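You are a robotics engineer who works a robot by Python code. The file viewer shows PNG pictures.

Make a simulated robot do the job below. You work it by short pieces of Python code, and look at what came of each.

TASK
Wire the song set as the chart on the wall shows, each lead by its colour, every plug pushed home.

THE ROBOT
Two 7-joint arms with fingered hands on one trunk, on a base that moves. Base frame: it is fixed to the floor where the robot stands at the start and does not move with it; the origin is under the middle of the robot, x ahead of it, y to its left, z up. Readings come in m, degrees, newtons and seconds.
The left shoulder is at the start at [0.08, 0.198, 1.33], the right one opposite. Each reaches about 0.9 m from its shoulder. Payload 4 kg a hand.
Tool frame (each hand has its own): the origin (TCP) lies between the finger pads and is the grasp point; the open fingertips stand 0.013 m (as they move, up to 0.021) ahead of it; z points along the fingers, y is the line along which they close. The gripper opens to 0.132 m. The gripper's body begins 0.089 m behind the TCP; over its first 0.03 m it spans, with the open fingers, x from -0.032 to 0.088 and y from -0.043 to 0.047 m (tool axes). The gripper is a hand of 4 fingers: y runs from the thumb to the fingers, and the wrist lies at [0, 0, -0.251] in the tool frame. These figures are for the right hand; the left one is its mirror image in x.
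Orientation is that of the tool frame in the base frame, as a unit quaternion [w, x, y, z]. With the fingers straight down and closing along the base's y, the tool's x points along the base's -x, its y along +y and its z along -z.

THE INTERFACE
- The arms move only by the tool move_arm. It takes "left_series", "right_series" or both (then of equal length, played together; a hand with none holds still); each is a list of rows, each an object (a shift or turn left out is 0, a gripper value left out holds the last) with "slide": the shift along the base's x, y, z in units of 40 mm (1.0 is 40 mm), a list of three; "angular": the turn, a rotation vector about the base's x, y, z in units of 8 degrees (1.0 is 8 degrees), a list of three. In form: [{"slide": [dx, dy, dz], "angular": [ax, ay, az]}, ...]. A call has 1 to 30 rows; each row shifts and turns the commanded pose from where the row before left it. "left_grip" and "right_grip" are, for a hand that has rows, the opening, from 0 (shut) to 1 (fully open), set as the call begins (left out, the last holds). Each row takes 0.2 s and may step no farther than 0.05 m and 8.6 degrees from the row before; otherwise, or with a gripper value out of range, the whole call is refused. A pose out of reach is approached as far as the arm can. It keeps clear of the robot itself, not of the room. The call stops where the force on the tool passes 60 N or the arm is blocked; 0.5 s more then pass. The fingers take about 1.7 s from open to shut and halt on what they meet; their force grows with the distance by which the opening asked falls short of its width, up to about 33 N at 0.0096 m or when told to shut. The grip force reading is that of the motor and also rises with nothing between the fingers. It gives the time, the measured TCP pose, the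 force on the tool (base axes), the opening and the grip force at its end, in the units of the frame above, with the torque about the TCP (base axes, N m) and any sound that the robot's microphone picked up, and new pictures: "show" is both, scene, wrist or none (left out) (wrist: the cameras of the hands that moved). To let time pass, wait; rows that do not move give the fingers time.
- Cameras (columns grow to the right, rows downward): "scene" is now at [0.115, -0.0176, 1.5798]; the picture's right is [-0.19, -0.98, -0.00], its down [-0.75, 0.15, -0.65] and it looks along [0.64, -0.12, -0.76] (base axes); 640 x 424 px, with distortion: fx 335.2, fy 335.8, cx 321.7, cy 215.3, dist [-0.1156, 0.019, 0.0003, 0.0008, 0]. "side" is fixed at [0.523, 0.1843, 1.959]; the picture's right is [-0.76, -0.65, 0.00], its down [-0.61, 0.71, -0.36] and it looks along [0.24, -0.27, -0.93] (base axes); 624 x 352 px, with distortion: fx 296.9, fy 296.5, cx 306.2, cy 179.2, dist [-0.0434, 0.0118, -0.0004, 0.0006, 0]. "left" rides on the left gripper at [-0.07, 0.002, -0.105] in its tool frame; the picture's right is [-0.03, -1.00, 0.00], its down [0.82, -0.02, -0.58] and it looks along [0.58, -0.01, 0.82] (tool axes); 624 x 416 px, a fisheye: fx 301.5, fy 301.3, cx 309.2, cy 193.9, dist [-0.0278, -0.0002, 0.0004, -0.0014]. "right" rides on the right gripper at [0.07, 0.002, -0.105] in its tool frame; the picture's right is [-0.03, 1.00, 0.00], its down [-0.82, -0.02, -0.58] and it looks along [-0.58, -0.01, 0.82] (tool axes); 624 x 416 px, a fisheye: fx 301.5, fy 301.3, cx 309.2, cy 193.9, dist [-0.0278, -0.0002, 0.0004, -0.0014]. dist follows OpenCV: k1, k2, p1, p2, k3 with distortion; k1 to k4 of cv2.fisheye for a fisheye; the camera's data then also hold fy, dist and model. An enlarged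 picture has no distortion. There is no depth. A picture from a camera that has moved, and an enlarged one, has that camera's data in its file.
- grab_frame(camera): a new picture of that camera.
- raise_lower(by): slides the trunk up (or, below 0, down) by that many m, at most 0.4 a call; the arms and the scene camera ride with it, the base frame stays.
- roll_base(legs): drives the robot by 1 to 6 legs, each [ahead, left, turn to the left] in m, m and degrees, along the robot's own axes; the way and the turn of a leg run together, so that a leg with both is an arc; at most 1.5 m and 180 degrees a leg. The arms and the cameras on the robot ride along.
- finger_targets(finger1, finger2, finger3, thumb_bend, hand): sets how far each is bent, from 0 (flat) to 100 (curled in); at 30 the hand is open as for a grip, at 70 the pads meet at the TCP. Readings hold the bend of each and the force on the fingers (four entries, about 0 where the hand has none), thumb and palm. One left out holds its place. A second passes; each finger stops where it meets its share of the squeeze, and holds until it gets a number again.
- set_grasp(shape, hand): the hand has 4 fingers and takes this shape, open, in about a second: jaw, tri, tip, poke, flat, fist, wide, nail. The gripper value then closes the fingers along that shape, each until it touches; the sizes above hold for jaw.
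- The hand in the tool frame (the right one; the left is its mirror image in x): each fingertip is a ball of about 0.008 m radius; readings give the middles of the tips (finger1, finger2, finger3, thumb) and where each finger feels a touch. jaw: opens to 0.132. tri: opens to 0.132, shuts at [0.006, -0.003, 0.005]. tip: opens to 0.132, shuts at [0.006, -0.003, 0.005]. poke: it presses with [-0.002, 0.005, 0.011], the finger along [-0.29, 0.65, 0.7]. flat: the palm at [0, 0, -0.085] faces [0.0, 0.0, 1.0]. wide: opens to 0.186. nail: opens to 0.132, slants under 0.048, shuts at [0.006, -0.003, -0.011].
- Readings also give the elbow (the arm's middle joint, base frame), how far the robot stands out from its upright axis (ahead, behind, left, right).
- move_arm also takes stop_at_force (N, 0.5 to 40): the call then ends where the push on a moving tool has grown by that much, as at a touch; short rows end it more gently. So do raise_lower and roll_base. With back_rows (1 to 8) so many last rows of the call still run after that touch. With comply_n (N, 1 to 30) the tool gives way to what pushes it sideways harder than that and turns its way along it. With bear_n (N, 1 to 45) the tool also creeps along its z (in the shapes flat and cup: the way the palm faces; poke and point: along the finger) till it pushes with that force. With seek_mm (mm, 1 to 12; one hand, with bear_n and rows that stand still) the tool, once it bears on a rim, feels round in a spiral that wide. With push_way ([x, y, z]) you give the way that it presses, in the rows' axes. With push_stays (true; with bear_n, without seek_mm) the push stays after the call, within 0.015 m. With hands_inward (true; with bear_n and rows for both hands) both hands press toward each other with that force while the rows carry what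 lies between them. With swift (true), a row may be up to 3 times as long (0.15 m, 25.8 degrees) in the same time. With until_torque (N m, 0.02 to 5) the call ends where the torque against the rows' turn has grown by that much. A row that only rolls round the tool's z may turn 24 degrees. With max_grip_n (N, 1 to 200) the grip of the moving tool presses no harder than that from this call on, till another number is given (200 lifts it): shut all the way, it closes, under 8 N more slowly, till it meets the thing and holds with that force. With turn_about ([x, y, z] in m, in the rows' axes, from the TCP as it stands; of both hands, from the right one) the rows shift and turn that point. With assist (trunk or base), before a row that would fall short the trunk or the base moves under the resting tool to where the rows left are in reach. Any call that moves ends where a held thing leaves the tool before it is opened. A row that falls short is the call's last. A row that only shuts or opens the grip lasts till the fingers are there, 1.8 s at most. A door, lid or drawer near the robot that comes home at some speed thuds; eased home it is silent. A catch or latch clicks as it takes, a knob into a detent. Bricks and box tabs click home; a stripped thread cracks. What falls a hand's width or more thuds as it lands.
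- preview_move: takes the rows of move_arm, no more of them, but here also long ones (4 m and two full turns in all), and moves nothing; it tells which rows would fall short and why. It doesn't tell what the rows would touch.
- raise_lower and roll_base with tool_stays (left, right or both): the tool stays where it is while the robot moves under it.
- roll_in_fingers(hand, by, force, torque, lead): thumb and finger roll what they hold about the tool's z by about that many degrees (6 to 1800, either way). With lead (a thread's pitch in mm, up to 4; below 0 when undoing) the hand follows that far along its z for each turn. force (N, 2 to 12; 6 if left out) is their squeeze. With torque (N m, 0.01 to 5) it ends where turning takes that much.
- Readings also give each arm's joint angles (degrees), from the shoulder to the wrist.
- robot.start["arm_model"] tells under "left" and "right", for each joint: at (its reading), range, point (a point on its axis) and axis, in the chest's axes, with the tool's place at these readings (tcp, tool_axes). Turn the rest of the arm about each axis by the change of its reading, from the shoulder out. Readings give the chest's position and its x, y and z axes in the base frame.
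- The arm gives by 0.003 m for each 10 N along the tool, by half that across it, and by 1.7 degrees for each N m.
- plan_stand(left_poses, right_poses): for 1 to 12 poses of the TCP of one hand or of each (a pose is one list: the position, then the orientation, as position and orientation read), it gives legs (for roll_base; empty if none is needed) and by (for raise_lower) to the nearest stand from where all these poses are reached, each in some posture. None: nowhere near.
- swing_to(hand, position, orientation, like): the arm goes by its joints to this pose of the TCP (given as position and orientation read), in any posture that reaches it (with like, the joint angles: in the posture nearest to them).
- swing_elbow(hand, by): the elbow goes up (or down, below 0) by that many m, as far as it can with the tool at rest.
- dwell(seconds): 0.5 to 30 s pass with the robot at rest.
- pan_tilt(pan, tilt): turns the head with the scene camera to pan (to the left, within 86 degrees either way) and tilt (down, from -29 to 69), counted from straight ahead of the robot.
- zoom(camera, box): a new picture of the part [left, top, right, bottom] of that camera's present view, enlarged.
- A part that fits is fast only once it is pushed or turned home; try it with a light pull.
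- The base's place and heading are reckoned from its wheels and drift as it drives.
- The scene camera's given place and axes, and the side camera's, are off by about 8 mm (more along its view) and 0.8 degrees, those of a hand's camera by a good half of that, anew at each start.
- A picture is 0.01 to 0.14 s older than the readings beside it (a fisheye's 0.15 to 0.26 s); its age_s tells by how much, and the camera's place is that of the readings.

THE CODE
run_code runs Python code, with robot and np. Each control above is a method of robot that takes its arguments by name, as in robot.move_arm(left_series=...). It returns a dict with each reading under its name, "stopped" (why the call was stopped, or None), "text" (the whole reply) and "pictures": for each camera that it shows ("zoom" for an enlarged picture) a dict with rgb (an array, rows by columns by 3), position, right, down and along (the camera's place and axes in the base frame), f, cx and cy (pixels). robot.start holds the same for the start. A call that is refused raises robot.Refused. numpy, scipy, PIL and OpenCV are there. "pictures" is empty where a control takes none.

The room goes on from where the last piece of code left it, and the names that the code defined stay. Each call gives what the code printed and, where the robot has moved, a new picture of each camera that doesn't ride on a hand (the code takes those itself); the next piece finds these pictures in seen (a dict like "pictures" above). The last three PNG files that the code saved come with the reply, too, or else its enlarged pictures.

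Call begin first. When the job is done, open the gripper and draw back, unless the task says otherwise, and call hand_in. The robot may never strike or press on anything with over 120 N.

Request:
begin()

```text
The code runs in /workdir/runs/start0.
time: 0.0
left_position: [0.44, 0.1317, 0.9871]
left_orientation: [0.0, 0.0, 1.0, 0.0]
left_ft_force: [-0.1, -0.3, -0.7]
left_ft_torque: [0.05, 0.0, 0.02]
left_width: 0.1316
left_grasp_force: 0.0
left_shape: jaw
left_bend: [30.0, 30.0, 30.0, 30.0]
left_finger forces: [0.0, 0.1, 0.1, 0.0, 0.0, 0.0]
left_fingertips: [[-0.018, 0.0738, 0.0054], [0.0182, 0.0742, 0.0056], [0.0178, -0.0737, 0.0044], [-0.0184, -0.0744, 0.005]]
left_joint angles: [-10.2, -30.2, 88.6, 59.6, 106.4, 163.2, -153.3]
left_elbow: [0.1543, 0.1835, 1.1285]
right_position: [0.3143, -0.5202, 0.9864]
right_orientation: [-0.001, 0.001, 1.0, 0.0]
right_ft_force: [0.0, -1.0, -0.6]
right_ft_torque: [0.01, -0.01, 0.01]
right_width: 0.1318
right_grasp_force: 0.0
right_shape: jaw
right_bend: [30.0, 30.0, 30.0, 30.0]
right_finger forces: [0.1, 0.1, 0.1, 0.1, 0.1, 0.1]
right_fingertips: [[0.0178, 0.0741, 0.005], [-0.0185, 0.0742, 0.0052], [-0.0176, -0.0735, 0.005], [0.0186, -0.0739, 0.005]]
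right_joint angles: [54.1, -19.9, 83.3, 54.2, 107.7, 161.9, -36.5]
right_elbow: [0.1416, -0.2849, 1.1282]
trunk travel left (down, up): [-0.74, 0.1]
robot x, y, heading: [-0.0037, 0.0036, -0.0]
stands out: [0.534, 0.275, 0.275, 0.602]
chest position: [0.0016, -0.0006, 1.3293]
chest axes: [[1.0, 0.0, -0.0014], [0.0, 1.0, 0.0009], [0.0014, -0.0009, 1.0]]
head pan, tilt: [-11.1, 49.5]
at 0 s; pictures: scene, side
```

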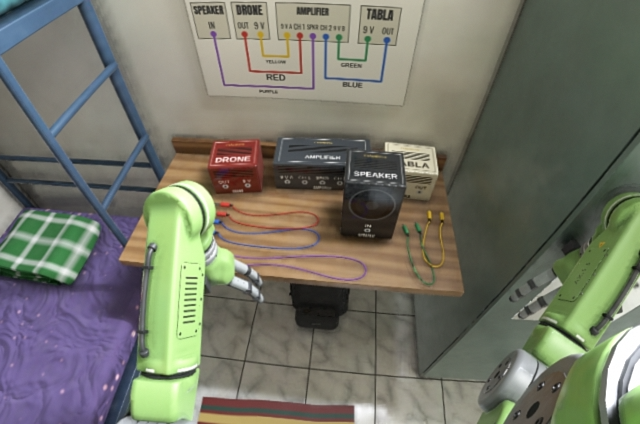

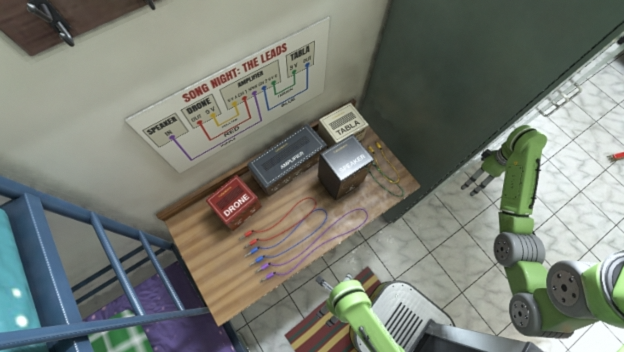

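```python
from PIL import Image
import cv2, json
def save(p,name):
    Image.fromarray(np.asarray(p['rgb']).astype(np.uint8)).save(name)
r=robot.zoom(camera='scene',box=[180,0,430,115]); save(r['pictures']['zoom'],'a.png'); print(r['text'])
r=robot.zoom(camera='scene',box=[190,125,460,250]); save(r['pictures']['zoom'],'b.png')
r=robot.zoom(camera='scene',box=[190,180,470,300]); save(r['pictures']['zoom'],'c.png')
print({k:(v if k!='rgb' else v.shape) for k,v in r['pictures']['zoom'].items()})
print(robot.start.keys())
print(robot.start['arm_model'])
```

```text
2.39 times; it has an f, cx and cy of its own
{'position': array([ 0.115 , -0.0176,  1.5798]), 'right': array([-1.920e-01, -9.814e-01, -6.000e-04]), 'down': array([-0.7469,  0.1465, -0.6485]), 'along': array([ 0.6366, -0.1241, -0.7612]), 'f': 744.7, 'cx': 300.5, 'cy': 154.5, 'age_s': 0.05, 'rgb': (422, 640, 3)}
dict_keys(['stopped', 'text', 'time', 'left_position', 'left_orientation', 'left_ft_force', 'left_ft_torque', 'left_width', 'left_grasp_force', 'left_shape', 'left_bend', 'left_finger forces', 'left_fingertips', 'left_joint angles', 'left_elbow', 'right_position', 'right_orientation', 'right_ft_force', 'right_ft_torque', 'right_width', 'right_grasp_force', 'right_shape', 'right_bend', 'right_finger forces', 'right_fingertips', 'right_joint angles', 'right_elbow', 'trunk travel left (down, up)', 'robot x, y, heading', 'stands out', 'chest position', 'chest axes', 'head pan, tilt', 'pictures', 'arm_model'])
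{'left': {'at': [-10.25, -30.23, 88.58, 59.57, 106.42, 163.23, -153.32], 'range': [[-107.0, 107.0], [-66.0, 124.0], [-26.0, 95.0], [2.0, 147.0], [-164.0, 164.0], [-164.0, 164.0], [-172.0, 172.0]], 'point': [[0.078, 0.1988, 0.1001], [0.0781, 0.1987, 0.0001], [-0.0048, 0.2136, -0.1452], [0.1545, 0.1848, -0.2024], [0.256, 0.1664, -0.1883], [0.4363, 0.1339, -0.0909], [0.4364, 0.1338, -0.1609]], 'axis': [[-0.0014, 0.0009, 1.0], [-0.1779, -0.984, 0.0006], [-0.1779, -0.984, 0.0006], [-0.1779, -0.984, 0.0006], [-0.8688, 0.1568, -0.4697], [-0.7748, 0.3892, 0.4982], [-0.002, 0.001, 1.0]], 'slides': [False, False, False, False, False, False, False], 'tcp': [0.4368, 0.1336, -0.3422], 'tool_axes': [[-1.0, -0.0001, -0.002], [-0.0001, 1.0, -0.001], [0.002, -0.001, -1.0]]}, 'right': {'at': [54.13, -19.92, 83.26, 54.22, 107.68, 161.9, -36.46], 'range': [[-107.0, 107.0], [-66.0, 124.0], [-26.0, 95.0], [2.0, 147.0], [-164.0, 164.0], [-164.0, 164.0], [-172.0, 172.0]], 'point': [[0.078, -0.1963, 0.1005], [0.0781, -0.1964, 0.0004], [0.0448, -0.1501, -0.1576], [0.1423, -0.2849, -0.2004], [0.2028, -0.3685, -0.187], [0.3104, -0.5175, -0.0908], [0.3106, -0.5176, -0.1608]], 'axis': [[0.0014, -0.0009, -1.0], [-0.8103, -0.586, -0.0006], [-0.8103, -0.586, -0.0006], [-0.8103, -0.586, -0.0006], [0.5188, -0.7179, 0.4641], [0.6973, -0.515, -0.4985], [0.0017, -0.0009, -1.0]], 'slides': [False, False, False, False, False, False, False], 'tcp': [0.3109, -0.5177, -0.3421], 'tool_axes': [[-1.0, 0.0, -0.0017], [0.0, 1.0, -0.0009], [0.0017, -0.0009, -1.0]]}}
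at 0 s; pictures: a.png, b.png, c.png
```

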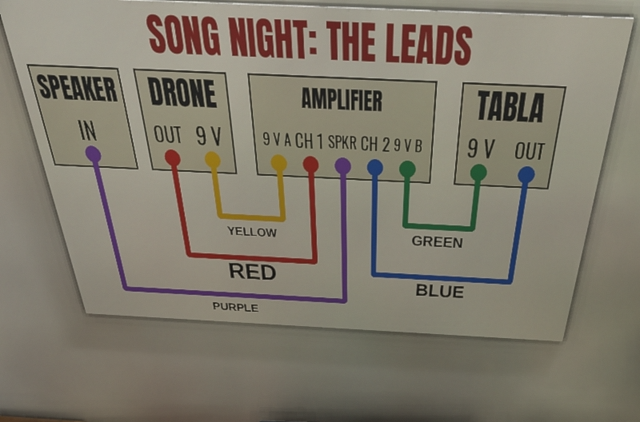

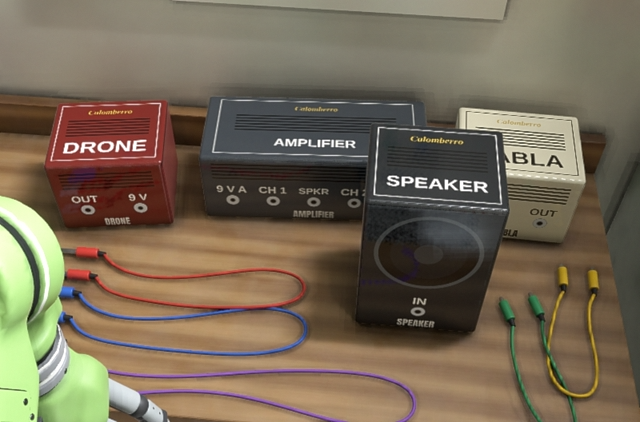

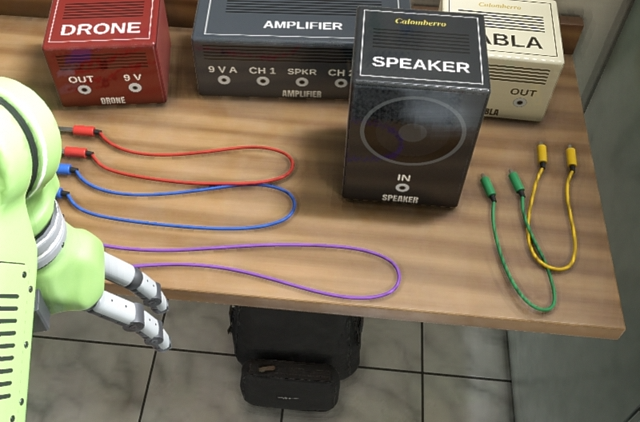

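```python
r=robot.zoom(camera='side',box=[150,90,430,330]); save(r['pictures']['zoom'],'a.png'); print(r['text'])
r=robot.zoom(camera='side',box=[290,95,430,215]); save(r['pictures']['zoom'],'b.png')
r=robot.zoom(camera='side',box=[220,185,380,295]); save(r['pictures']['zoom'],'c.png')
print({k:(v if k!='rgb' else v.shape) for k,v in robot.start['pictures']['side'].items()})
print({k:(v if k!='rgb' else v.shape) for k,v in robot.start['pictures']['scene'].items()})
```

```text
1.43 times; it has an f, cx and cy of its own
{'position': array([0.523 , 0.1843, 1.959 ]), 'right': array([-0.7574, -0.653 ,  0.    ]), 'down': array([-0.6085,  0.7058, -0.3629]), 'along': array([ 0.237 , -0.2749, -0.9318]), 'f': 296.9, 'cx': 306.2, 'cy': 179.2, 'fy': 296.5, 'dist': array([-0.0434,  0.0118, -0.0004,  0.0006,  0.    ]), 'model': 'radial', 'age_s': 0.046, 'rgb': (352, 624, 3)}
{'position': array([ 0.115 , -0.0176,  1.5798]), 'right': array([-1.920e-01, -9.814e-01, -6.000e-04]), 'down': array([-0.7469,  0.1465, -0.6485]), 'along': array([ 0.6366, -0.1241, -0.7612]), 'f': 335.2, 'cx': 321.7, 'cy': 215.3, 'fy': 335.8, 'dist': array([-0.1156,  0.019 ,  0.0003,  0.0008,  0.    ]), 'model': 'radial', 'age_s': 0.05, 'rgb': (424, 640, 3)}
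at 0 s; pictures: a.png, b.png, c.png
```

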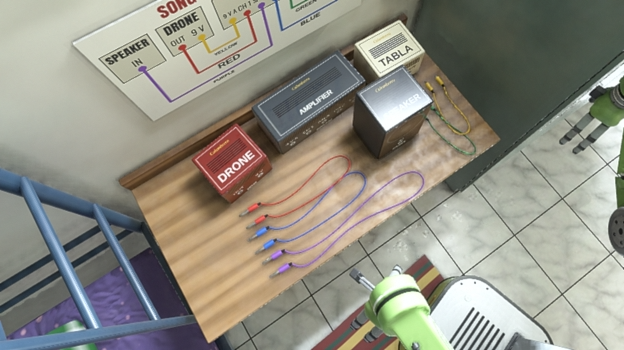

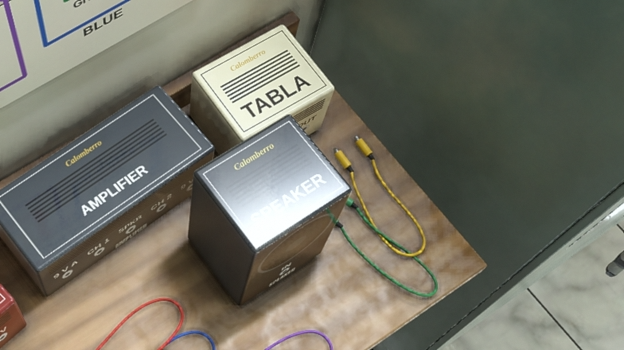

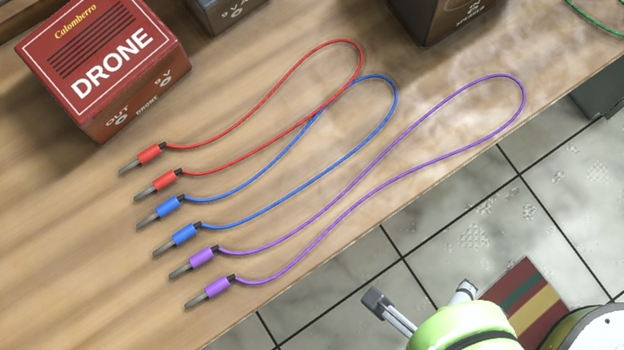

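```python
from scipy.spatial.transform import Rotation as Rot
from PIL import ImageDraw
np.set_printoptions(precision=4,suppress=True,linewidth=150)
def camR(p): return np.array([p['right'],p['down'],p['along']],float).T
def Kof(p): return np.array([[p['f'],0,p['cx']],[0,p.get('fy',p['f']),p['cy']],[0,0,1]],float)
def ray(p,u,v):
    pt=np.array([[[u,v]]],float)
    m=p.get('model')
    if m is None or 'dist' not in p:
        x=np.array([(u-p['cx'])/p['f'],(v-p['cy'])/p.get('fy',p['f'])])
    elif m=='radial':
        x=cv2.undistortPointsIter(pt,Kof(p),np.array(p['dist'],float),None,None,(3,100,1e-9))[0,0]
    else:
        x=cv2.fisheye.undistortPoints(pt,Kof(p),np.array(p['dist'],float))[0,0]
    d=camR(p)@np.array([x[0],x[1],1.]); return np.array(p['position'],float),d/np.linalg.norm(d)
def proj(p,P):
    P=np.atleast_2d(np.array(P,float)); c=(P-np.array(p['position']))@camR(p)
    m=p.get('model')
    if m is None or 'dist' not in p:
        return np.c_[c[:,0]/c[:,2]*p['f']+p['cx'],c[:,1]/c[:,2]*p.get('fy',p['f'])+p['cy']]
    if m=='radial':
        return cv2.projectPoints(c,np.zeros(3),np.zeros(3),Kof(p),np.array(p['dist'],float))[0][:,0]
    return cv2.fisheye.projectPoints(c[None],np.zeros(3),np.zeros(3),Kof(p),np.array(p['dist'],float))[0][0]
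def tri(*obs):
    A=np.zeros((3,3));b=np.zeros(3);rs=[ray(*o) for o in obs]
    for o,d in rs:
        M=np.eye(3)-np.outer(d,d);A+=M;b+=M@o
    P=np.linalg.solve(A,b)
    return P,[round(float(np.linalg.norm(np.cross(P-o,d))),4) for o,d in rs]
def onz(p,u,v,z):
    o,d=ray(p,u,v);return o+d*(z-o[2])/d[2]
def onx(p,u,v,x):
    o,d=ray(p,u,v);return o+d*(x-o[0])/d[0]
def zoom(cam,box,name=None):
    p=robot.zoom(camera=cam,box=[int(b) for b in box])['pictures']['zoom']
    if name: save(p,name)
    return p
s1=zoom('scene',[190,125,460,250]); d1=zoom('side',[290,95,430,215]); d2=zoom('side',[220,185,380,295]); d0=zoom('side',[150,90,430,330])
print('spk FL',tri((s1,367,199),(d1,254,250)))
print('spk FR',tri((s1,508,208),(d1,351,190)))
print('spk BL',tri((s1,371,124),(d1,196,172)))
print('spk BR',tri((s1,503,132),(d1,290,115)))
print('spk FL bot',tri((s1,354,325),(d1,240,305)))
print('tabla BL',tri((s1,458,108),(d1,192,72)))
print('tabla BR',tri((s1,577,117),(d1,284,25)))
print('tabla FR',tri((s1,585,181),(d1,334,87)))
print('amp BR',tri((s1,424,102),(d1,160,86)))
print('amp FL',tri((s1,201,157),(d1,38,269)))
print('amp FL bot',tri((s1,205,214),(d1,46,296)))
print('drone FR',tri((s1,161,165),(d2,162,37)))
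print('drone FL',tri((s1,44,165),(d2,78,117)))
print('yel',tri((s1,562,277),(d1,343,160)),tri((s1,593,280),(d1,364,147)))
print('red',tri((s1,88,253),(d2,149,154)),tri((s1,77,275),(d2,165,182)))
```

```text
spk FL (array([ 0.6714, -0.1746,  1.0216]), [0.01, 0.01])
spk FR (array([ 0.6297, -0.3117,  1.023 ]), [0.0102, 0.0102])
spk BL (array([ 0.7874, -0.2075,  1.0234]), [0.0099, 0.0099])
spk BR (array([ 0.7492, -0.3495,  1.0192]), [0.0117, 0.0117])
spk FL bot (array([ 0.6678, -0.1715,  0.8127]), [0.0071, 0.0071])
tabla BL (array([ 0.92  , -0.3671,  0.9226]), [0.0113, 0.0113])
tabla BR (array([ 0.8689, -0.5159,  0.9235]), [0.0125, 0.0125])
tabla FR (array([ 0.7533, -0.4794,  0.9194]), [0.0103, 0.0103])
amp BR (array([ 0.9395, -0.3223,  0.9236]), [0.0137, 0.0137])
amp FL (array([ 0.8813, -0.0111,  0.9267]), [0.0127, 0.0127])
amp FL bot (array([ 0.8795, -0.0062,  0.8277]), [0.0119, 0.0119])
drone FR (array([0.9025, 0.0436, 0.9034]), [0.0146, 0.0146])
drone FL (array([0.8956, 0.1803, 0.9351]), [0.0099, 0.0099])
yel (array([ 0.6918, -0.4521,  0.8122]), [0.0093, 0.0093]) (array([ 0.6809, -0.4911,  0.8104]), [0.0089, 0.0089])
red (array([0.8368, 0.1531, 0.8274]), [0.0131, 0.0131]) (array([0.7973, 0.1654, 0.8317]), [0.0122, 0.0122])
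at 0 s; pictures: 009_zoom.png, 010_zoom.png, 011_zoom.png
```

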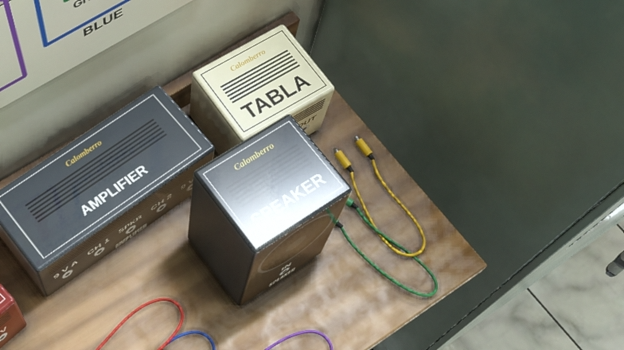

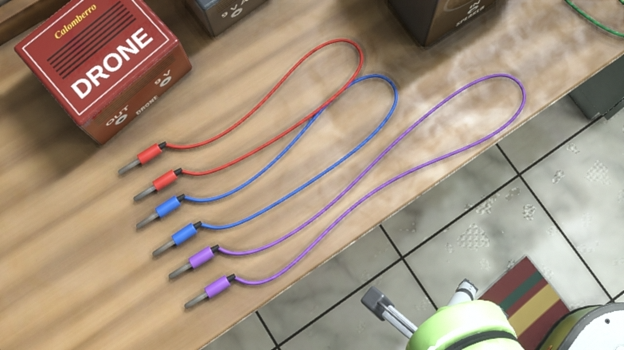

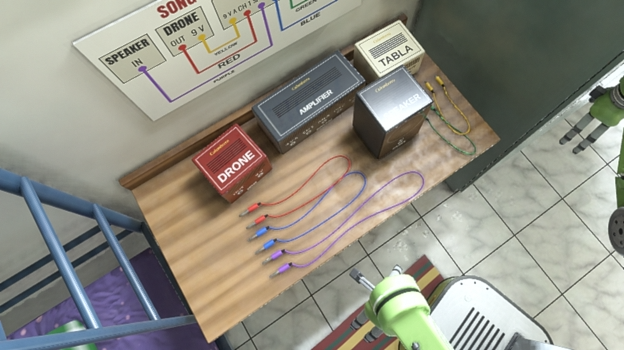

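```python
def topview(p,z,xr,yr,s=800,T=None):
    W=int((yr[1]-yr[0])*s);H=int((xr[1]-xr[0])*s)
    jj,ii=np.meshgrid(np.arange(W),np.arange(H))
    P=np.c_[(xr[1]-ii/s).ravel(),(yr[1]-jj/s).ravel(),np.full(W*H,z)]
    if T is not None: P=T(P)
    uv=proj(p,P).reshape(H,W,2).astype(np.float32)
    im=cv2.remap(np.asarray(p['rgb']).astype(np.uint8),uv[...,0],uv[...,1],cv2.INTER_CUBIC)
    for x in np.arange(np.ceil(xr[0]*10)/10,xr[1],0.1):
        i=int((xr[1]-x)*s);cv2.line(im,(0,i),(W,i),(255,255,255),1);cv2.putText(im,'%.1f'%x,(0,i-2),0,0.4,(255,255,0),1)
    for y in np.arange(np.ceil(yr[0]*10)/10,yr[1],0.1):
        j=int((yr[1]-y)*s);cv2.line(im,(j,0),(j,H),(255,255,255),1);cv2.putText(im,'%.1f'%y,(j+2,10),0,0.4,(255,255,0),1)
    return im
S0=robot.start['pictures']['scene'];D0=robot.start['pictures']['side']
Image.fromarray(topview(S0,0.81,(0.3,1.2),(-0.8,0.7),700)).save('a.png')
Image.fromarray(topview(D0,0.81,(0.3,1.2),(-0.8,0.7),700)).save('b.png')
print('table corners')
print(tri((S0,119,260),(D0,218,327)),tri((S0,464,293),(D0,420,186)),tri((S0,172,139),(D0,157,212)))
print('wardrobe',tri((S0,421,377),(D0,388,223)), onz(S0,421,377,0), onz(D0,388,223,0),onz(D0,620,48,0),onz(S0,490,382,0))
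r=robot.pan_tilt(pan=-60,tilt=45); save(r['pictures']['scene'],'c.png'); SR=r['pictures']['scene']
```

```text
table corners
(array([0.6898, 0.4556, 0.8251]), [0.0139, 0.0139]) (array([ 0.437 , -0.4555,  0.7924]), [0.0059, 0.0059]) (array([1.1389, 0.3263, 0.8844]), [0.0093, 0.0093])
wardrobe (array([ 0.4021, -0.5062,  0.0458]), [0.0091, 0.0091]) [ 0.4123 -0.5305  0.    ] [ 0.3983 -0.5129  0.    ] [-0.2802 -3.1784  0.    ] [ 0.317  -0.8331  0.    ]
at 2 s; pictures: scene, side, a.png, b.png, c.png
```

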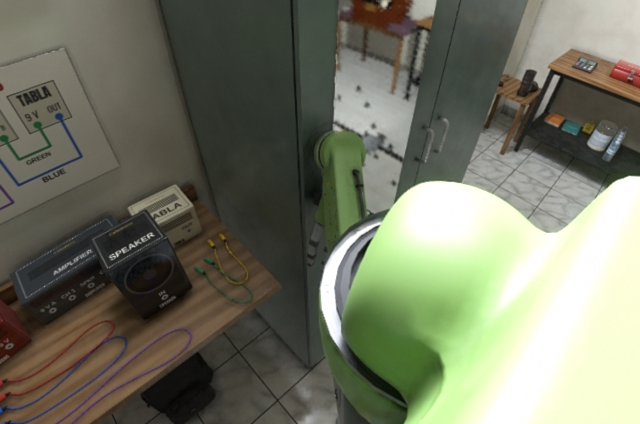

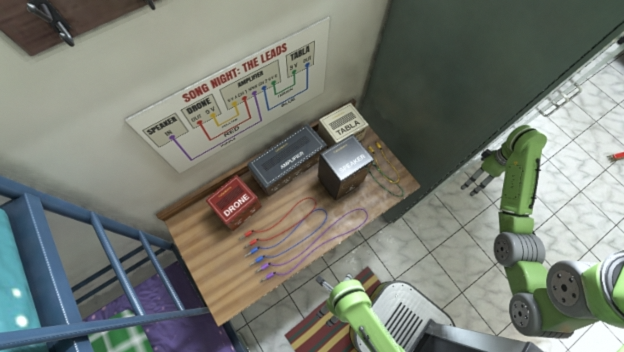

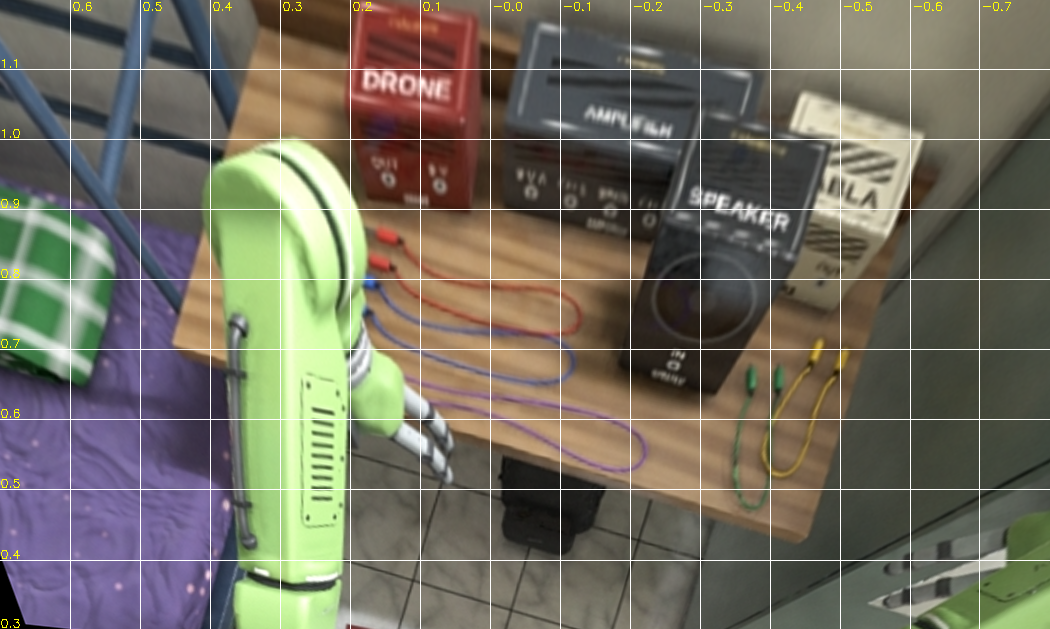

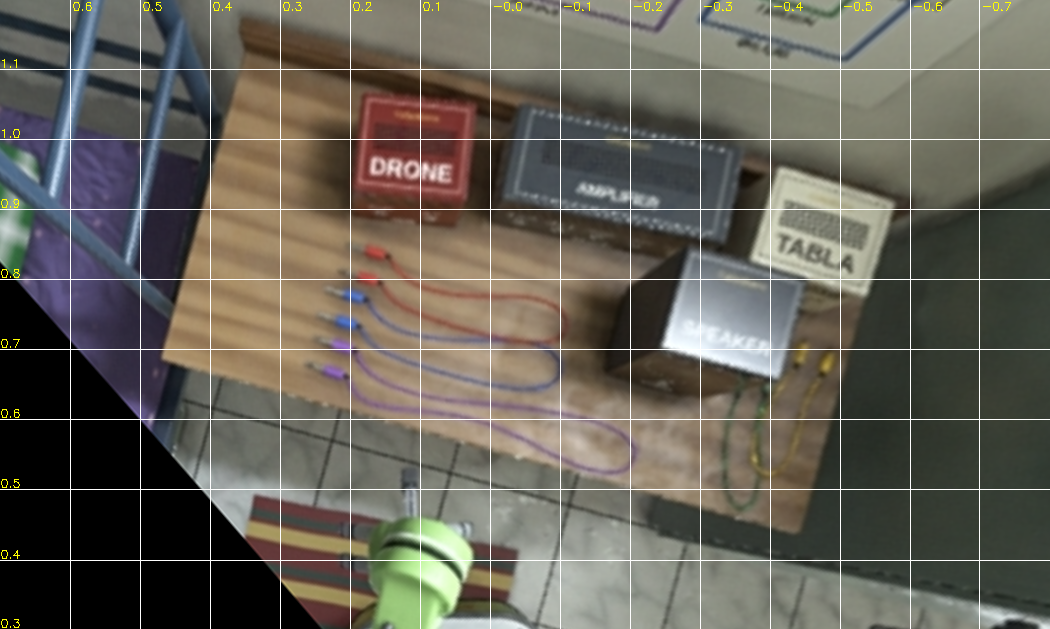

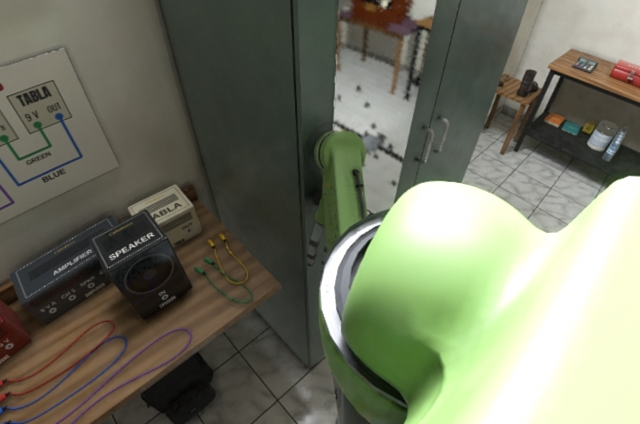

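```python
import time
st=dict(robot.start)
def upd(r):
    st.update({k:v for k,v in r.items() if k not in('pictures',)}); 
    if r.get('stopped'): print('STOPPED:',r['stopped'])
    return r
def q2R(q): return Rot.from_quat([q[1],q[2],q[3],q[0]]).as_matrix()
def R2q(R):
    q=Rot.from_matrix(R).as_quat(); return [float(q[3]),float(q[0]),float(q[1]),float(q[2])]
def pose(h): return np.array(st[h+'_position'],float),q2R(st[h+'_orientation'])
def rows_for(dp,drv,step=0.03,astep=6.0,n=None):
    dp=np.array(dp,float);drv=np.array(drv,float)
    if n is None: n=max(1,int(np.ceil(max(np.linalg.norm(dp)/step,np.linalg.norm(drv)/astep)-1e-9)))
    return [{'slide':[float(a) for a in dp/n/0.04],'angular':[float(a) for a in drv/n/8]} for _ in range(n)]
def delta(h,P,R=None):
    p0,R0=pose(h)
    dp=np.zeros(3) if P is None else np.array(P,float)-p0
    drv=np.zeros(3) if R is None else np.degrees(Rot.from_matrix(R@R0.T).as_rotvec())
    return dp,drv
def run_rows(h,rows,grip=None,**kw):
    r=None
    for i in range(0,len(rows),30):
        a={h+'_series':rows[i:i+30]}
        if grip is not None: a[h+'_grip']=float(grip)
        r=upd(robot.move_arm(**a,**kw))
        if r['stopped']: break
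    return r
def goto(h,P,R=None,step=0.03,astep=6.0,grip=None,**kw):
    dp,drv=delta(h,P,R)
    return run_rows(h,rows_for(dp,drv,step,astep),grip,**kw)
def rel(h,dp,drv=(0,0,0),step=0.03,astep=6.0,grip=None,**kw):
    return run_rows(h,rows_for(dp,drv,step,astep),grip,**kw)
def show(h):
    p,R=pose(h)
    print(h,'p',p,'z',R[:,2],'x',R[:,0],'F',st[h+'_ft_force'],'w',st[h+'_width'],'gf',st[h+'_grasp_force'],'q',st[h+'_joint angles'])
r=rel('right',[-0.04,0.03,0.0]); r=rel('right',[0.02,0.22,0.08]); print(r['text'])
r=upd(robot.pan_tilt(pan=40,tilt=40)); save(r['pictures']['scene'],'a.png')
r=upd(robot.pan_tilt(pan=-12,tilt=66)); save(r['pictures']['scene'],'b.png'); SB=r['pictures']['scene']
print(onz(S0,320,329,0),onz(S0,296,325,0),onz(S0,338,329,0))
```

```text
time: 3.8
left_position: [0.4393, 0.1307, 0.9867]
left_orientation: [-0.001, 0.0, 1.0, 0.001]
left_ft_force: [-0.1, 1.2, 0.3]
left_ft_torque: [0.01, 0.0, -0.01]
left_width: 0.1316
left_grasp_force: 0.1
left_shape: jaw
left_bend: [30.0, 30.0, 30.0, 30.0]
left_finger forces: [0.1, 0.0, 0.0, 0.1, 0.1, 0.1]
left_fingertips: [[-0.018, 0.0738, 0.0054], [0.0182, 0.0742, 0.0056], [0.0178, -0.0737, 0.0044], [-0.0184, -0.0744, 0.005]]
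left_joint angles: [-10.3, -30.1, 88.6, 59.3, 106.3, 163.3, -153.3]
left_elbow: [0.1557, 0.1844, 1.1293]
right_position: [0.2753, -0.4611, 0.9944]
right_orientation: [0.001, 0.001, 1.0, -0.002]
right_ft_force: [0.0, -1.0, 0.7]
right_ft_torque: [0.0, -0.01, 0.0]
right_width: 0.1318
right_grasp_force: 0.0
right_shape: jaw
right_bend: [30.0, 30.0, 30.0, 30.0]
right_finger forces: [0.0, 0.0, 0.1, 0.1, 0.1, 0.0]
right_fingertips: [[0.0178, 0.0741, 0.005], [-0.0185, 0.0742, 0.0052], [-0.0176, -0.0735, 0.005], [0.0186, -0.0739, 0.005]]
right_joint angles: [53.5, -42.9, 94.7, 66.8, 105.0, 164.7, -38.5]
right_elbow: [0.102, -0.2317, 1.1301]
right hand out of reach, approached as far as the arm can: row 2 (row 2: joint 3, 6 at its end (1 is at the shoulder); short by 0.03 m and 0.0 degrees)
right joints allow a turn about the tool's z of: [210.0, -130.0]
trunk travel left (down, up): [-0.74, 0.1]
robot x, y, heading: [-0.0037, 0.0036, -0.0]
stands out: [0.534, 0.275, 0.276, 0.544]
chest position: [0.0019, -0.002, 1.3302]
chest axes: [[1.0, 0.0, -0.0012], [0.0, 1.0, 0.0006], [0.0012, -0.0006, 1.0]]
head pan, tilt: [-60.0, 45.0]
[ 0.7275 -0.1279  0.    ] [ 0.7696 -0.0164  0.    ] [ 0.7106 -0.2137  0.    ]
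at 8 s; pictures: scene, side, a.png, b.png
```

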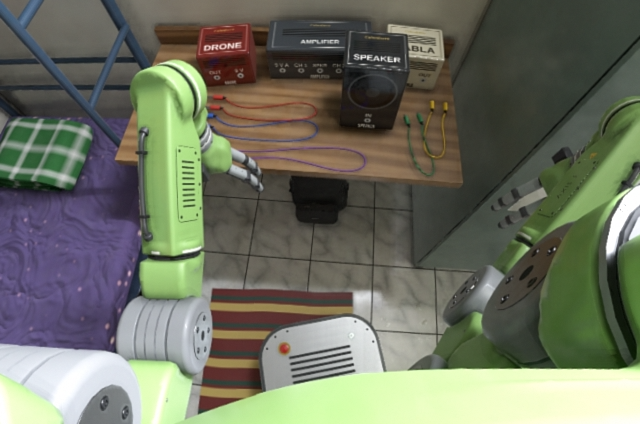

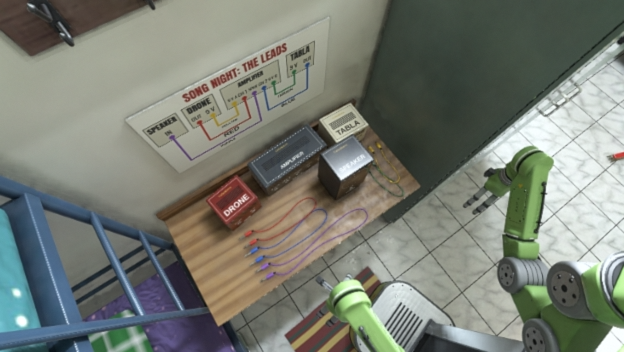

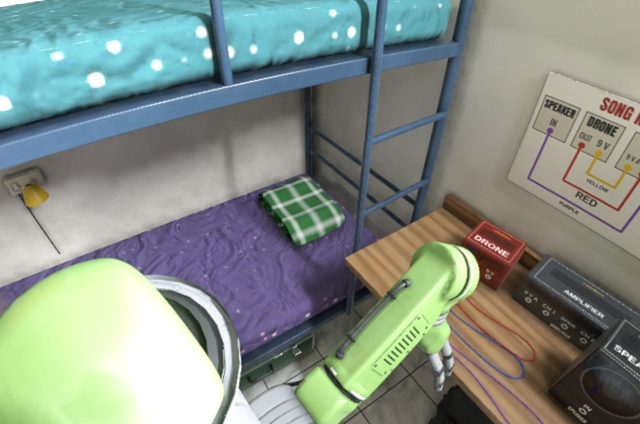

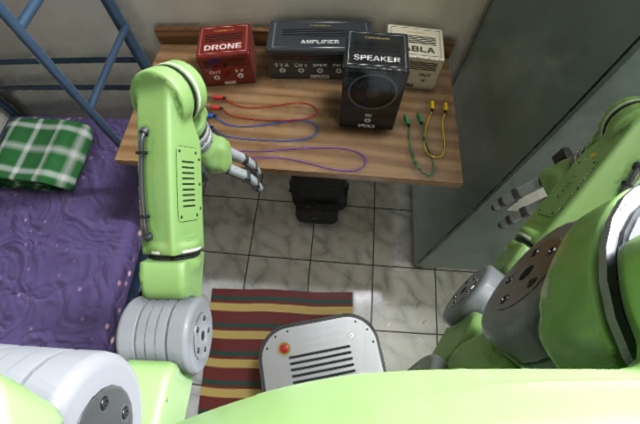

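```python
from scipy.optimize import least_squares
AM=robot.start['arm_model']
def fk(h,q,links=False):
    m=AM[h];R=np.eye(3);t=np.zeros(3);pts=[]
    for i in range(7):
        a=np.array(m['axis'][i]);a=a/np.linalg.norm(a);p=np.array(m['point'][i])
        pts.append(R@p+t)
        Ri=Rot.from_rotvec(a*np.radians(q[i]-m['at'][i])).as_matrix()
        t=t+R@(p-Ri@p);R=R@Ri
    P=R@np.array(m['tcp'])+t;RR=R@np.array(m['tool_axes']).T
    return (P,RR,np.array(pts)) if links else (P,RR)
def chest(): return np.array(st['chest position']),np.array(st['chest axes']).T
def ik(h,P,R,q0=None,ch=None,n=1,margin=2):
    c,C=ch if ch is not None else chest()
    Pc=C.T@(np.array(P)-c);Rc=C.T@R
    lo,hi=np.array(AM[h]['range']).T;lo=lo+margin;hi=hi-margin
    out=[];rng=np.random.default_rng(0)
    for k in range(n):
        qs=np.clip(np.array(q0 if q0 is not None else st[h+'_joint angles'],float),lo+.1,hi-.1) if k==0 else rng.uniform(lo,hi)
        def f(q):
            p,r=fk(h,q);return np.r_[(p-Pc)*10,Rot.from_matrix(r@Rc.T).as_rotvec()*2,(q-qs)*2e-5]
        s=least_squares(f,qs,bounds=(lo,hi),max_nfev=60)
        out.append((np.linalg.norm(s.fun[:6]),s.x))
    return out
for h in('left','right'):
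    P,R=fk(h,st[h+'_joint angles']);c,C=chest();print(C@P+c,st[h+'_position'])
for q in ([0,0,0,90,0,0,0],[0,0,0,90,0,90,0],[0,0,0,90,0,160,0]):
    P,R,L=fk('left',q,True);print(q,P,R[:,2],R[:,0]);print(L)
TH=np.radians(-15.0)
def RT(): return Rot.from_euler('z',TH).as_matrix()
def T2B(p): return np.array(p,float)@RT().T
def B2T(p): return np.array(p,float)@RT()
def Rhand(h,tilt=0,yaw=0,flip=False):
    # camera toward the robot, fingers down and leaning forward by tilt; yaw in the table frame
    R0=np.diag([-1.,1,-1]) if (h=='right')!=flip else np.diag([1.,-1,-1])
    return RT()@Rot.from_euler('z',yaw,degrees=True).as_matrix()@Rot.from_euler('y',-tilt,degrees=True).as_matrix()@R0
print(Rhand('right',30))
```

```text
[0.4384 0.1317 0.9872] [0.4394, 0.1307, 0.9867]
[ 0.2746 -0.4611  0.9954] [0.2758, -0.4609, 0.9947]
[0, 0, 0, 90, 0, 0, 0] [ 0.6712  0.1983 -0.3708] [ 1.     -0.      0.0015] [ 0.      1.     -0.0009]
[[ 0.078   0.1988  0.1001]
 [ 0.0781  0.1987  0.0001]
 [ 0.0785  0.1985 -0.1678]
 [ 0.1147  0.1984 -0.3357]
 [ 0.2124  0.1984 -0.3715]
 [ 0.4199  0.1984 -0.3712]
 [ 0.4899  0.1984 -0.371 ]]
[0, 0, 0, 90, 0, 90, 0] [ 0.4824  0.3074 -0.1535] [0.2489 0.4339 0.8659] [ 0.4338  0.7494 -0.5002]
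[[ 0.078   0.1988  0.1001]
 [ 0.0781  0.1987  0.0001]
 [ 0.0785  0.1985 -0.1678]
 [ 0.1147  0.1984 -0.3357]
 [ 0.2124  0.1984 -0.3715]
 [ 0.4199  0.1984 -0.3712]
 [ 0.4373  0.2288 -0.3105]]
[0, 0, 0, 90, 0, 160, 0] [ 0.3055  0.4096 -0.2971] [-0.4549  0.8403  0.2947] [ 0.8403  0.5147 -0.1703]
[[ 0.078   0.1988  0.1001]
 [ 0.0781  0.1987  0.0001]
 [ 0.0785  0.1985 -0.1678]
 [ 0.1147  0.1984 -0.3357]
 [ 0.2124  0.1984 -0.3715]
 [ 0.4199  0.1984 -0.3712]
 [ 0.388   0.2572 -0.3506]]
[[-0.8365  0.2588  0.483 ]
 [ 0.2241  0.9659 -0.1294]
 [-0.5     0.     -0.866 ]]
at 8 s; pictures: none, as the robot has not moved
```

```python
tests={
 'R drone':('right',[0.82,0.37,0.85],30,0),'R amp':('right',[0.83,0.07,0.85],30,0),'R tabla':('right',[0.83,-0.23,0.85],30,0),'R spk':('right',[0.67,-0.07,0.85],30,0),
 'R pick yel':('right',[0.79,-0.29,0.815],30,0),'R pick red':('right',[0.77,0.37,0.815],30,90),'R pick pur':('right',[0.59,0.38,0.815],30,90),
 'L drone':('left',[0.82,0.37,0.85],30,0),'L amp':('left',[0.83,0.07,0.85],30,0),'L tabla':('left',[0.83,-0.23,0.85],30,0),'L spk':('left',[0.67,-0.07,0.85],30,0),
 'L pick red':('left',[0.77,0.37,0.815],30,90),'L pick pur':('left',[0.59,0.38,0.815],30,90),
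 'R spk top':('right',[0.75,-0.07,1.0],0,90),'R spk top up':('right',[0.75,-0.07,1.08],0,90),'L spk top':('left',[0.75,-0.07,1.0],0,90)}
t0=time.time()
for (u0,v0) in [(0.2,0.1),(0.27,0.12)]:
  print(u0,v0)
  for k,(h,p,t,y) in tests.items():
    s=''
    for cz in(1.2,1.31,1.42):
        res=ik(h,T2B(p),Rhand(h,t,y),ch=(T2B([u0,v0,cz]),RT()),n=4)
        e,q=min(res,key=lambda a:a[0]); s+=' | %.2f '%e+(str(np.round(q).astype(int)) if e<0.01 else ' '*36)
    print('%-12s'%k,s)
print(time.time()-t0)
```

```text
0.2 0.1
R drone       | 0.00 [-48  65  -1  29 132  87 115] | 0.17                                      | 0.56                                     
R amp         | 0.00 [-21  13  30  79 132 114  70] | 0.00 [-21  11  21  72 142  92  84] | 0.00 [-21   6  45  26   1 -57 -47]
R tabla       | 0.00 [ 17  11  31  81 151 115  37] | 0.00 [ 17  -8  70  30  30 -74 -89] | 0.00 [ 17   2  49  25  27 -56 -98]
R spk         | 0.00 [ -6 -21  36 117 132 128  49] | 0.00 [ -6 -42  55  91 151  88  70] | 0.00 [ -6 -37  48  74 159  65  79]
R pick yel    | 0.00 [ 27   6  31  82 157 111  31] | 0.00 [  27  -11   68   30   35  -71 -101] | 0.00 [  27    3   43   26   32  -54 -112]
R pick red    | 0.00 [ -35   47   28   13   50  -85 -125] | 0.09                                      | 0.52                                     
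R pick pur    | 0.00 [ -48   -2   71   33   48  -94 -103] | 0.00 [ -48    3   51   35   44  -80 -113] | 0.00 [ -48   17   30   24   41  -58 -129]
L drone       | 0.00 [ 10   6  33  86 146 116  43] | 0.00 [ 10   4  23  81 157  93  53] | 0.00 [ 10  -6  55  28  21 -56 -88]
L amp         | 0.00 [-28  19  27  73 129 113  78] | 0.00 [-28  17  19  66 139  91  91] | 0.00 [-28  15  36  24  -3 -58 -38]
L tabla       | 0.31                                      | 0.54                                      | 0.94                                     
L spk         | 0.00 [-54  13  29  80 110 128  89] | 0.00 [-54  10  22  73 123 105 108] | 0.00 [-54  16  11  59 131  82 126]
L pick red    | 0.00 [  -6    6   65   29   15 -128   46] | 0.00 [ -6  22  13  61 108 122 140] | 0.00 [ -6  33   0  39 122  93 167]
L pick pur    | 0.00 [ -8 -30  58  89  74 162 100] | 0.00 [ -8 -14  19 101  96 138 126] | 0.00 [ -8 -10  12  84 114 111 153]
R spk top     | 0.12                                      | 0.00 [ -3   4  77  35 113 156 -64] | 0.00 [ -3   2  59  45 130 135 -47]
R spk top up  | 0.45                                      | 0.01                                      | 0.00 [ -3   3  71  40 117 151 -59]
L spk top     | 0.00 [-38  58  30  29 108 162 146] | 0.00 [-38  55   8  50 120 147 158] | 0.00 [ -38   49   31    5   32 -102   70]
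0.27 0.12
R drone       | 0.00 [-52  39  17  53 122 108 104] | 0.00 [-52  36  29  19  -3 -79  -9] | 0.15                                     
R amp         | 0.00 [-22   0  33  95 126 123  65] | 0.00 [-22  -3  24  89 139  98  81] | 0.00 [-22   0  16  75 147  74  95]
R tabla       | 0.00 [ 23  -1  35  93 149 122  29] | 0.00 [ 23  -3  26  87 162  98  38] | 0.00 [  23  -16   62   33   31  -60 -104]
R spk         | 0.00 [ -2 -32  31 133 133 128  46] | 0.00 [ -2 -37  23 122 151  94  63] | 0.00 [ -2 -33  15 107 160  69  73]
R pick yel    | 0.00 [ 34  -4  33  93 157 118  22] | 0.00 [  34  -26   77   37   39  -75 -108] | 0.00 [  34  -13   54   33   37  -58 -119]
R pick red    | 0.00 [ -37   18   56   24   53  -95 -115] | 0.00 [ -37   24   37   22   48  -78 -128] | 0.08                                     
R pick pur    | 0.00 [-54  -8  51  72 162 109  22] | 0.00 [ -54  -15   62   45   41  -80 -107] | 0.00 [ -54   -4   44   34   38  -60 -120]
L drone       | 0.00 [  8  -8  36 100 141 123  40] | 0.00 [  8 -11  28  93 155  97  53] | 0.00 [  8 -28  90   4  18 -43 -92]
L amp         | 0.00 [-35   9  30  84 121 122  77] | 0.00 [-35   7  22  78 133  98  94] | 0.00 [-35  -2  50  30  -3 -64 -29]
L tabla       | 0.14                                      | 0.36                                      | 0.74                                     
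L spk         | 0.00 [-63   7  34  81 102 135  91] | 0.00 [-63   7  21  79 117 113 112] | 0.00 [-63  11  12  65 126  89 131]
L pick red    | 0.00 [-10   0  40  75  74 162 102] | 0.00 [-10   7  17  78 100 133 133] | 0.00 [-10  13   8  60 117 106 159]
L pick pur    | 0.00 [-15 -50  68  96  74 162 108] | 0.00 [-15 -24  17 112  92 144 128] | 0.00 [-15 -21  12  95 113 115 157]
R spk top     | 0.68                                      | 0.02                                      | 0.00 [ -1 -19  72  56 127 139 -52]
R spk top up  | 1.07                                      | 0.51                                      | 0.00 [ -1 -21  89  47 115 154 -65]
L spk top     | 0.00 [-44  42  58  17 108 162 152] | 0.00 [-44  38  27  52 108 162 152] | 0.00 [ -44   29   48   17   38 -115   82]
72.8190290927887
at 8 s; pictures: none, as the robot has not moved
```

```python
def prev(h,rows):
    r=robot.preview_move(**{h+'_series':rows[:30]}); print(r['text']); return r
def Rb(h,tilt,yaw=0): return RT().T@Rhand(h,tilt,yaw)
dp,drv=delta('right',[0.42,-0.22,1.08],Rb('right',45,0))
rowsR=rows_for(dp,drv); prev('right',rowsR)
rowsL=rows_for([0,0.03,0.03],[0,0,-180],astep=8); prev('left',rowsL)
rowsL2=rows_for([0,0.03,0.03],[0,0,180],astep=8); prev('left',rowsL2)
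```

```text
right hand would fall short: row 1, 2, 3, 4, 5, 6, 7, 8, 9, 10 (row 1: the arm would meet the robot's body; short by 0.005 m and 1.0 degrees; another posture of the arm reaches the last pose; with assist the robot looks for a place from which the rows are in reach)
right fingertips at the last pose, as now bent (base frame): [[0.411, -0.147, 1.065], [0.436, -0.147, 1.09], [0.436, -0.295, 1.091], [0.411, -0.295, 1.065]]
left hand would fall short: row 4, 5, 6, 7, 8, 9, 10, 11, 12, 13, 14, 15, 16, 17, 18, 19, 20, 21, 22, 23 (row 4: joint 3, 7 at its end (1 is at the shoulder); short by 0.002 m and 5.0 degrees; the last pose is in reach with the trunk moved by 0.05 m; with assist the robot looks for a place from which the rows are in reach)
left fingertips at the last pose, as now bent (base frame): [[0.42, 0.089, 1.012], [0.456, 0.089, 1.012], [0.457, 0.237, 1.012], [0.421, 0.237, 1.012]]
left hand would fall short: row 16, 19, 22 (row 16: joint 3, 6 at its end (1 is at the shoulder); short by 0.004 m and 8.0 degrees; the last pose is in reach with the trunk moved by 0.05 m; with assist the robot looks for a place from which the rows are in reach)
left fingertips at the last pose, as now bent (base frame): [[0.421, 0.089, 1.012], [0.457, 0.089, 1.012], [0.456, 0.237, 1.012], [0.42, 0.237, 1.012]]
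at 8 s; pictures: scene, side
```

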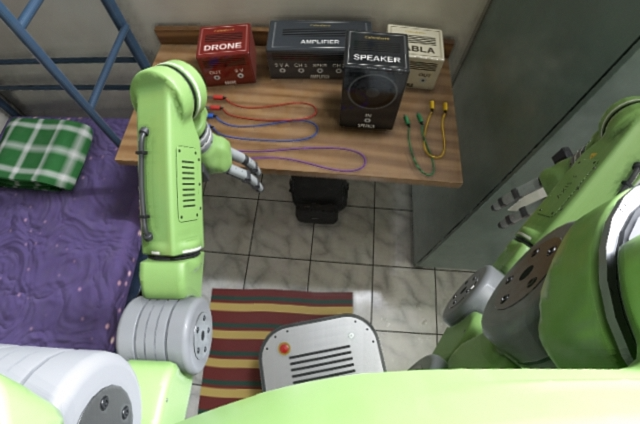

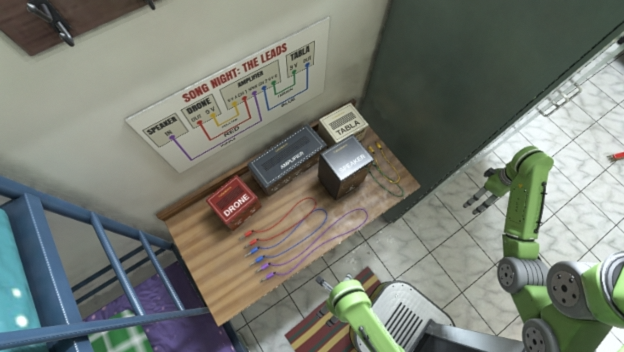

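```python
def jrows(h,qs,step=0.035,astep=7.0):
    c,C=chest();q=np.array(st[h+'_joint angles'],float);rows=[]
    for q1 in qs:
        q1=np.array(q1,float);n=1
        while True:
            ps=[fk(h,q+(q1-q)*k/n) for k in range(n+1)]
            d=[(C@(b[0]-a[0]),C@np.degrees(Rot.from_matrix(b[1]@a[1].T).as_rotvec())) for a,b in zip(ps,ps[1:])]
            if max(np.linalg.norm(a) for a,b in d)<=step and max(np.linalg.norm(b) for a,b in d)<=astep: break
            n+=1
        rows+=[{'slide':[float(x) for x in a/0.04],'angular':[float(x) for x in b/8]} for a,b in d];q=q1
    return rows
c,C=chest()
qR1=[10,-40,92,64,105,160,-20]
e,qR2=ik('right',[0.46,-0.2,1.04],Rb('right',30,0),q0=[0,-40,80,70,120,140,30])[0];print(e,qR2)
e,qL2=ik('left',[0.48,0.2,1.02],Rb('left',30,0),q0=[0,-40,80,70,120,140,30])[0];print(e,qL2)
rowsR=jrows('right',[qR1,qR2]);print(len(rowsR));prev('right',rowsR)
rowsL=jrows('left',[qL2],astep=8);print(len(rowsL));prev('left',rowsL)
```

```text
1.3009197260014428e-06 [  0.3978 -42.9095  73.6557 100.9644 134.9994 127.2029  44.489 ]
1.338707217442256e-06 [  0.6977 -39.8061  71.75    96.1255 138.6173 121.4178  47.7182]
15
right hand would fall short: row 1, 2, 3, 4, 5, 6, 7 (row 1: the arm would meet the robot's body; short by 0.008 m and 1.0 degrees; another posture of the arm reaches the last pose; with assist the robot looks for a place from which the rows are in reach)
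right fingertips at the last pose, as now bent (base frame): [[0.448, -0.127, 1.028], [0.479, -0.127, 1.046], [0.479, -0.275, 1.046], [0.448, -0.275, 1.028]]
24
every row is in reach
left fingertips at the last pose, as now bent (base frame): [[0.467, 0.127, 1.007], [0.498, 0.127, 1.025], [0.498, 0.275, 1.025], [0.467, 0.275, 1.007]]
at 8 s; pictures: scene, side
```

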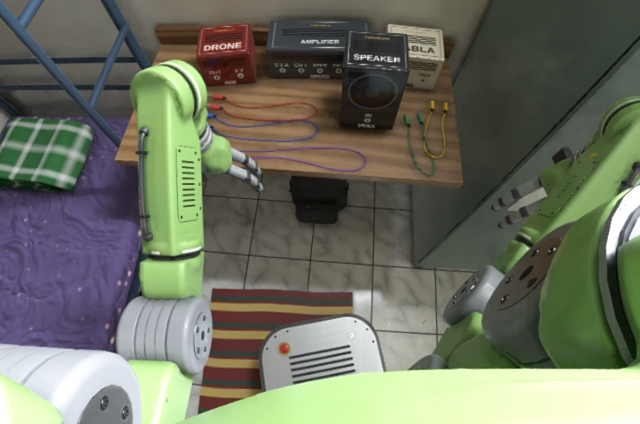

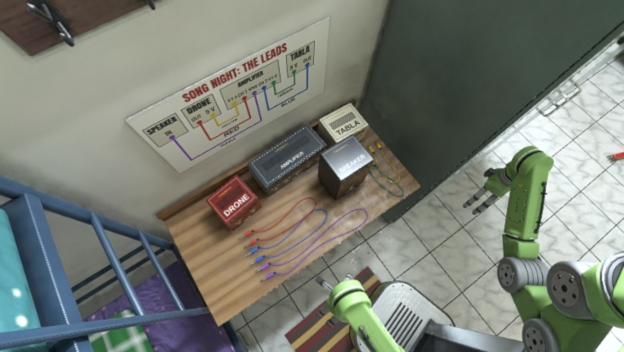

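```python
r=run_rows('left',rowsL);show('left')
r=upd(robot.roll_base(legs=[[0.031,0.116,0],[0,0,-15]]));print(r['text'])
```

```text
left p [0.4805 0.2011 1.0195] z [ 0.4986 -0.0049 -0.8668] x [ 0.8668 -0.0028  0.4986] F [-0.4, -0.8, -0.3] w 0.1316 gf 0.1 q [1.0, -15.8, 36.0, 118.5, 126.8, 139.9, 35.4]
time: 15.7
left_position: [0.5481, 0.183, 1.0193]
left_orientation: [0.035, 0.957, -0.131, 0.255]
left_ft_force: [-0.7, 0.1, -0.3]
left_ft_torque: [-0.01, -0.02, 0.03]
left_width: 0.1316
left_grasp_force: 0.1
left_shape: jaw
left_bend: [30.0, 30.0, 30.0, 30.0]
left_finger forces: [0.1, 0.0, 0.1, 0.1, 0.0, 0.0]
left_fingertips: [[-0.018, 0.0738, 0.0054], [0.0182, 0.0742, 0.0056], [0.0178, -0.0737, 0.0044], [-0.0184, -0.0744, 0.005]]
left_joint angles: [1.0, -15.9, 36.1, 118.5, 126.8, 140.0, 35.3]
left_elbow: [0.2059, 0.27, 1.0333]
right_position: [0.1766, -0.4014, 0.9936]
right_orientation: [0.001, 0.133, 0.991, -0.003]
right_ft_force: [-0.4, 0.6, 0.1]
right_ft_torque: [0.01, -0.03, 0.04]
right_width: 0.1318
right_grasp_force: 0.0
right_shape: jaw
right_bend: [30.0, 30.0, 30.0, 30.0]
right_finger forces: [0.0, 0.0, 0.0, 0.0, 0.1, 0.1]
right_fingertips: [[0.0178, 0.0741, 0.005], [-0.0185, 0.0742, 0.0052], [-0.0176, -0.0735, 0.005], [0.0186, -0.0739, 0.005]]
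right_joint angles: [53.5, -41.7, 91.5, 68.6, 105.9, 163.7, -37.5]
right_elbow: [0.0714, -0.1343, 1.1323]
trunk travel left (down, up): [-0.749, 0.091]
robot x, y, heading: [0.0315, 0.1177, -15.4]
stands out: [0.511, 0.275, 0.285, 0.543]
chest position: [0.0342, 0.1154, 1.3394]
chest axes: [[0.9645, -0.2642, -0.0012], [0.2642, 0.9645, -0.0004], [0.0013, 0.0001, 1.0]]
head pan, tilt: [-12.0, 66.1]
at 16 s; pictures: scene, side
```

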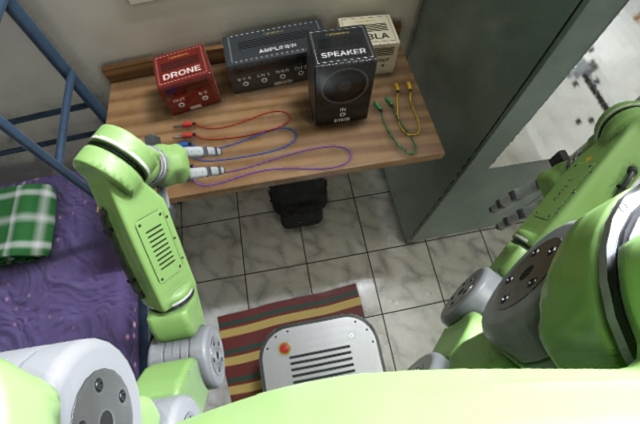

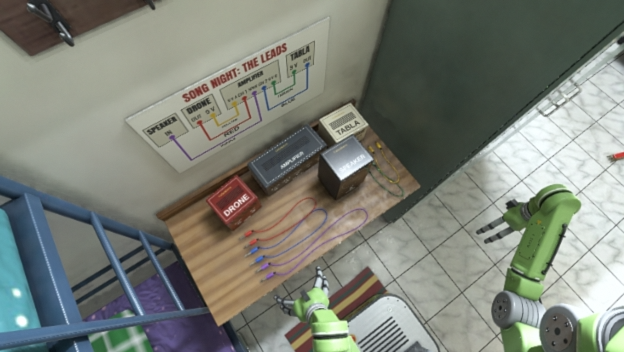

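```python
rowsR=jrows('right',[[50,-20,75,62,112,150,-25],[0,-16,40,115,130,135,38]]);print(len(rowsR));r=prev('right',rowsR)
if 'every row' in r['text']:
    r=run_rows('right',rowsR);show('right')
def grab(cam,name=None):
    p=robot.grab_frame(camera=cam)['pictures'][cam]
    if name: save(p,name)
    return p
L=grab('left','a.png');Rr=grab('right','b.png')
```

```text
15
every row is in reach
right fingertips at the last pose, as now bent (base frame): [[0.467, -0.132, 1.018], [0.496, -0.139, 1.038], [0.462, -0.283, 1.039], [0.432, -0.276, 1.02]]
right p [ 0.4628 -0.206   1.0343] z [ 0.523  -0.1368 -0.8413] x [-0.8193  0.1917 -0.5404] F [0.0, 0.9, -0.4] w 0.1318 gf 0.0 q [0.2, -23.1, 51.5, 107.8, 133.4, 130.0, 41.1]
at 20 s; pictures: scene, side, a.png, b.png
```

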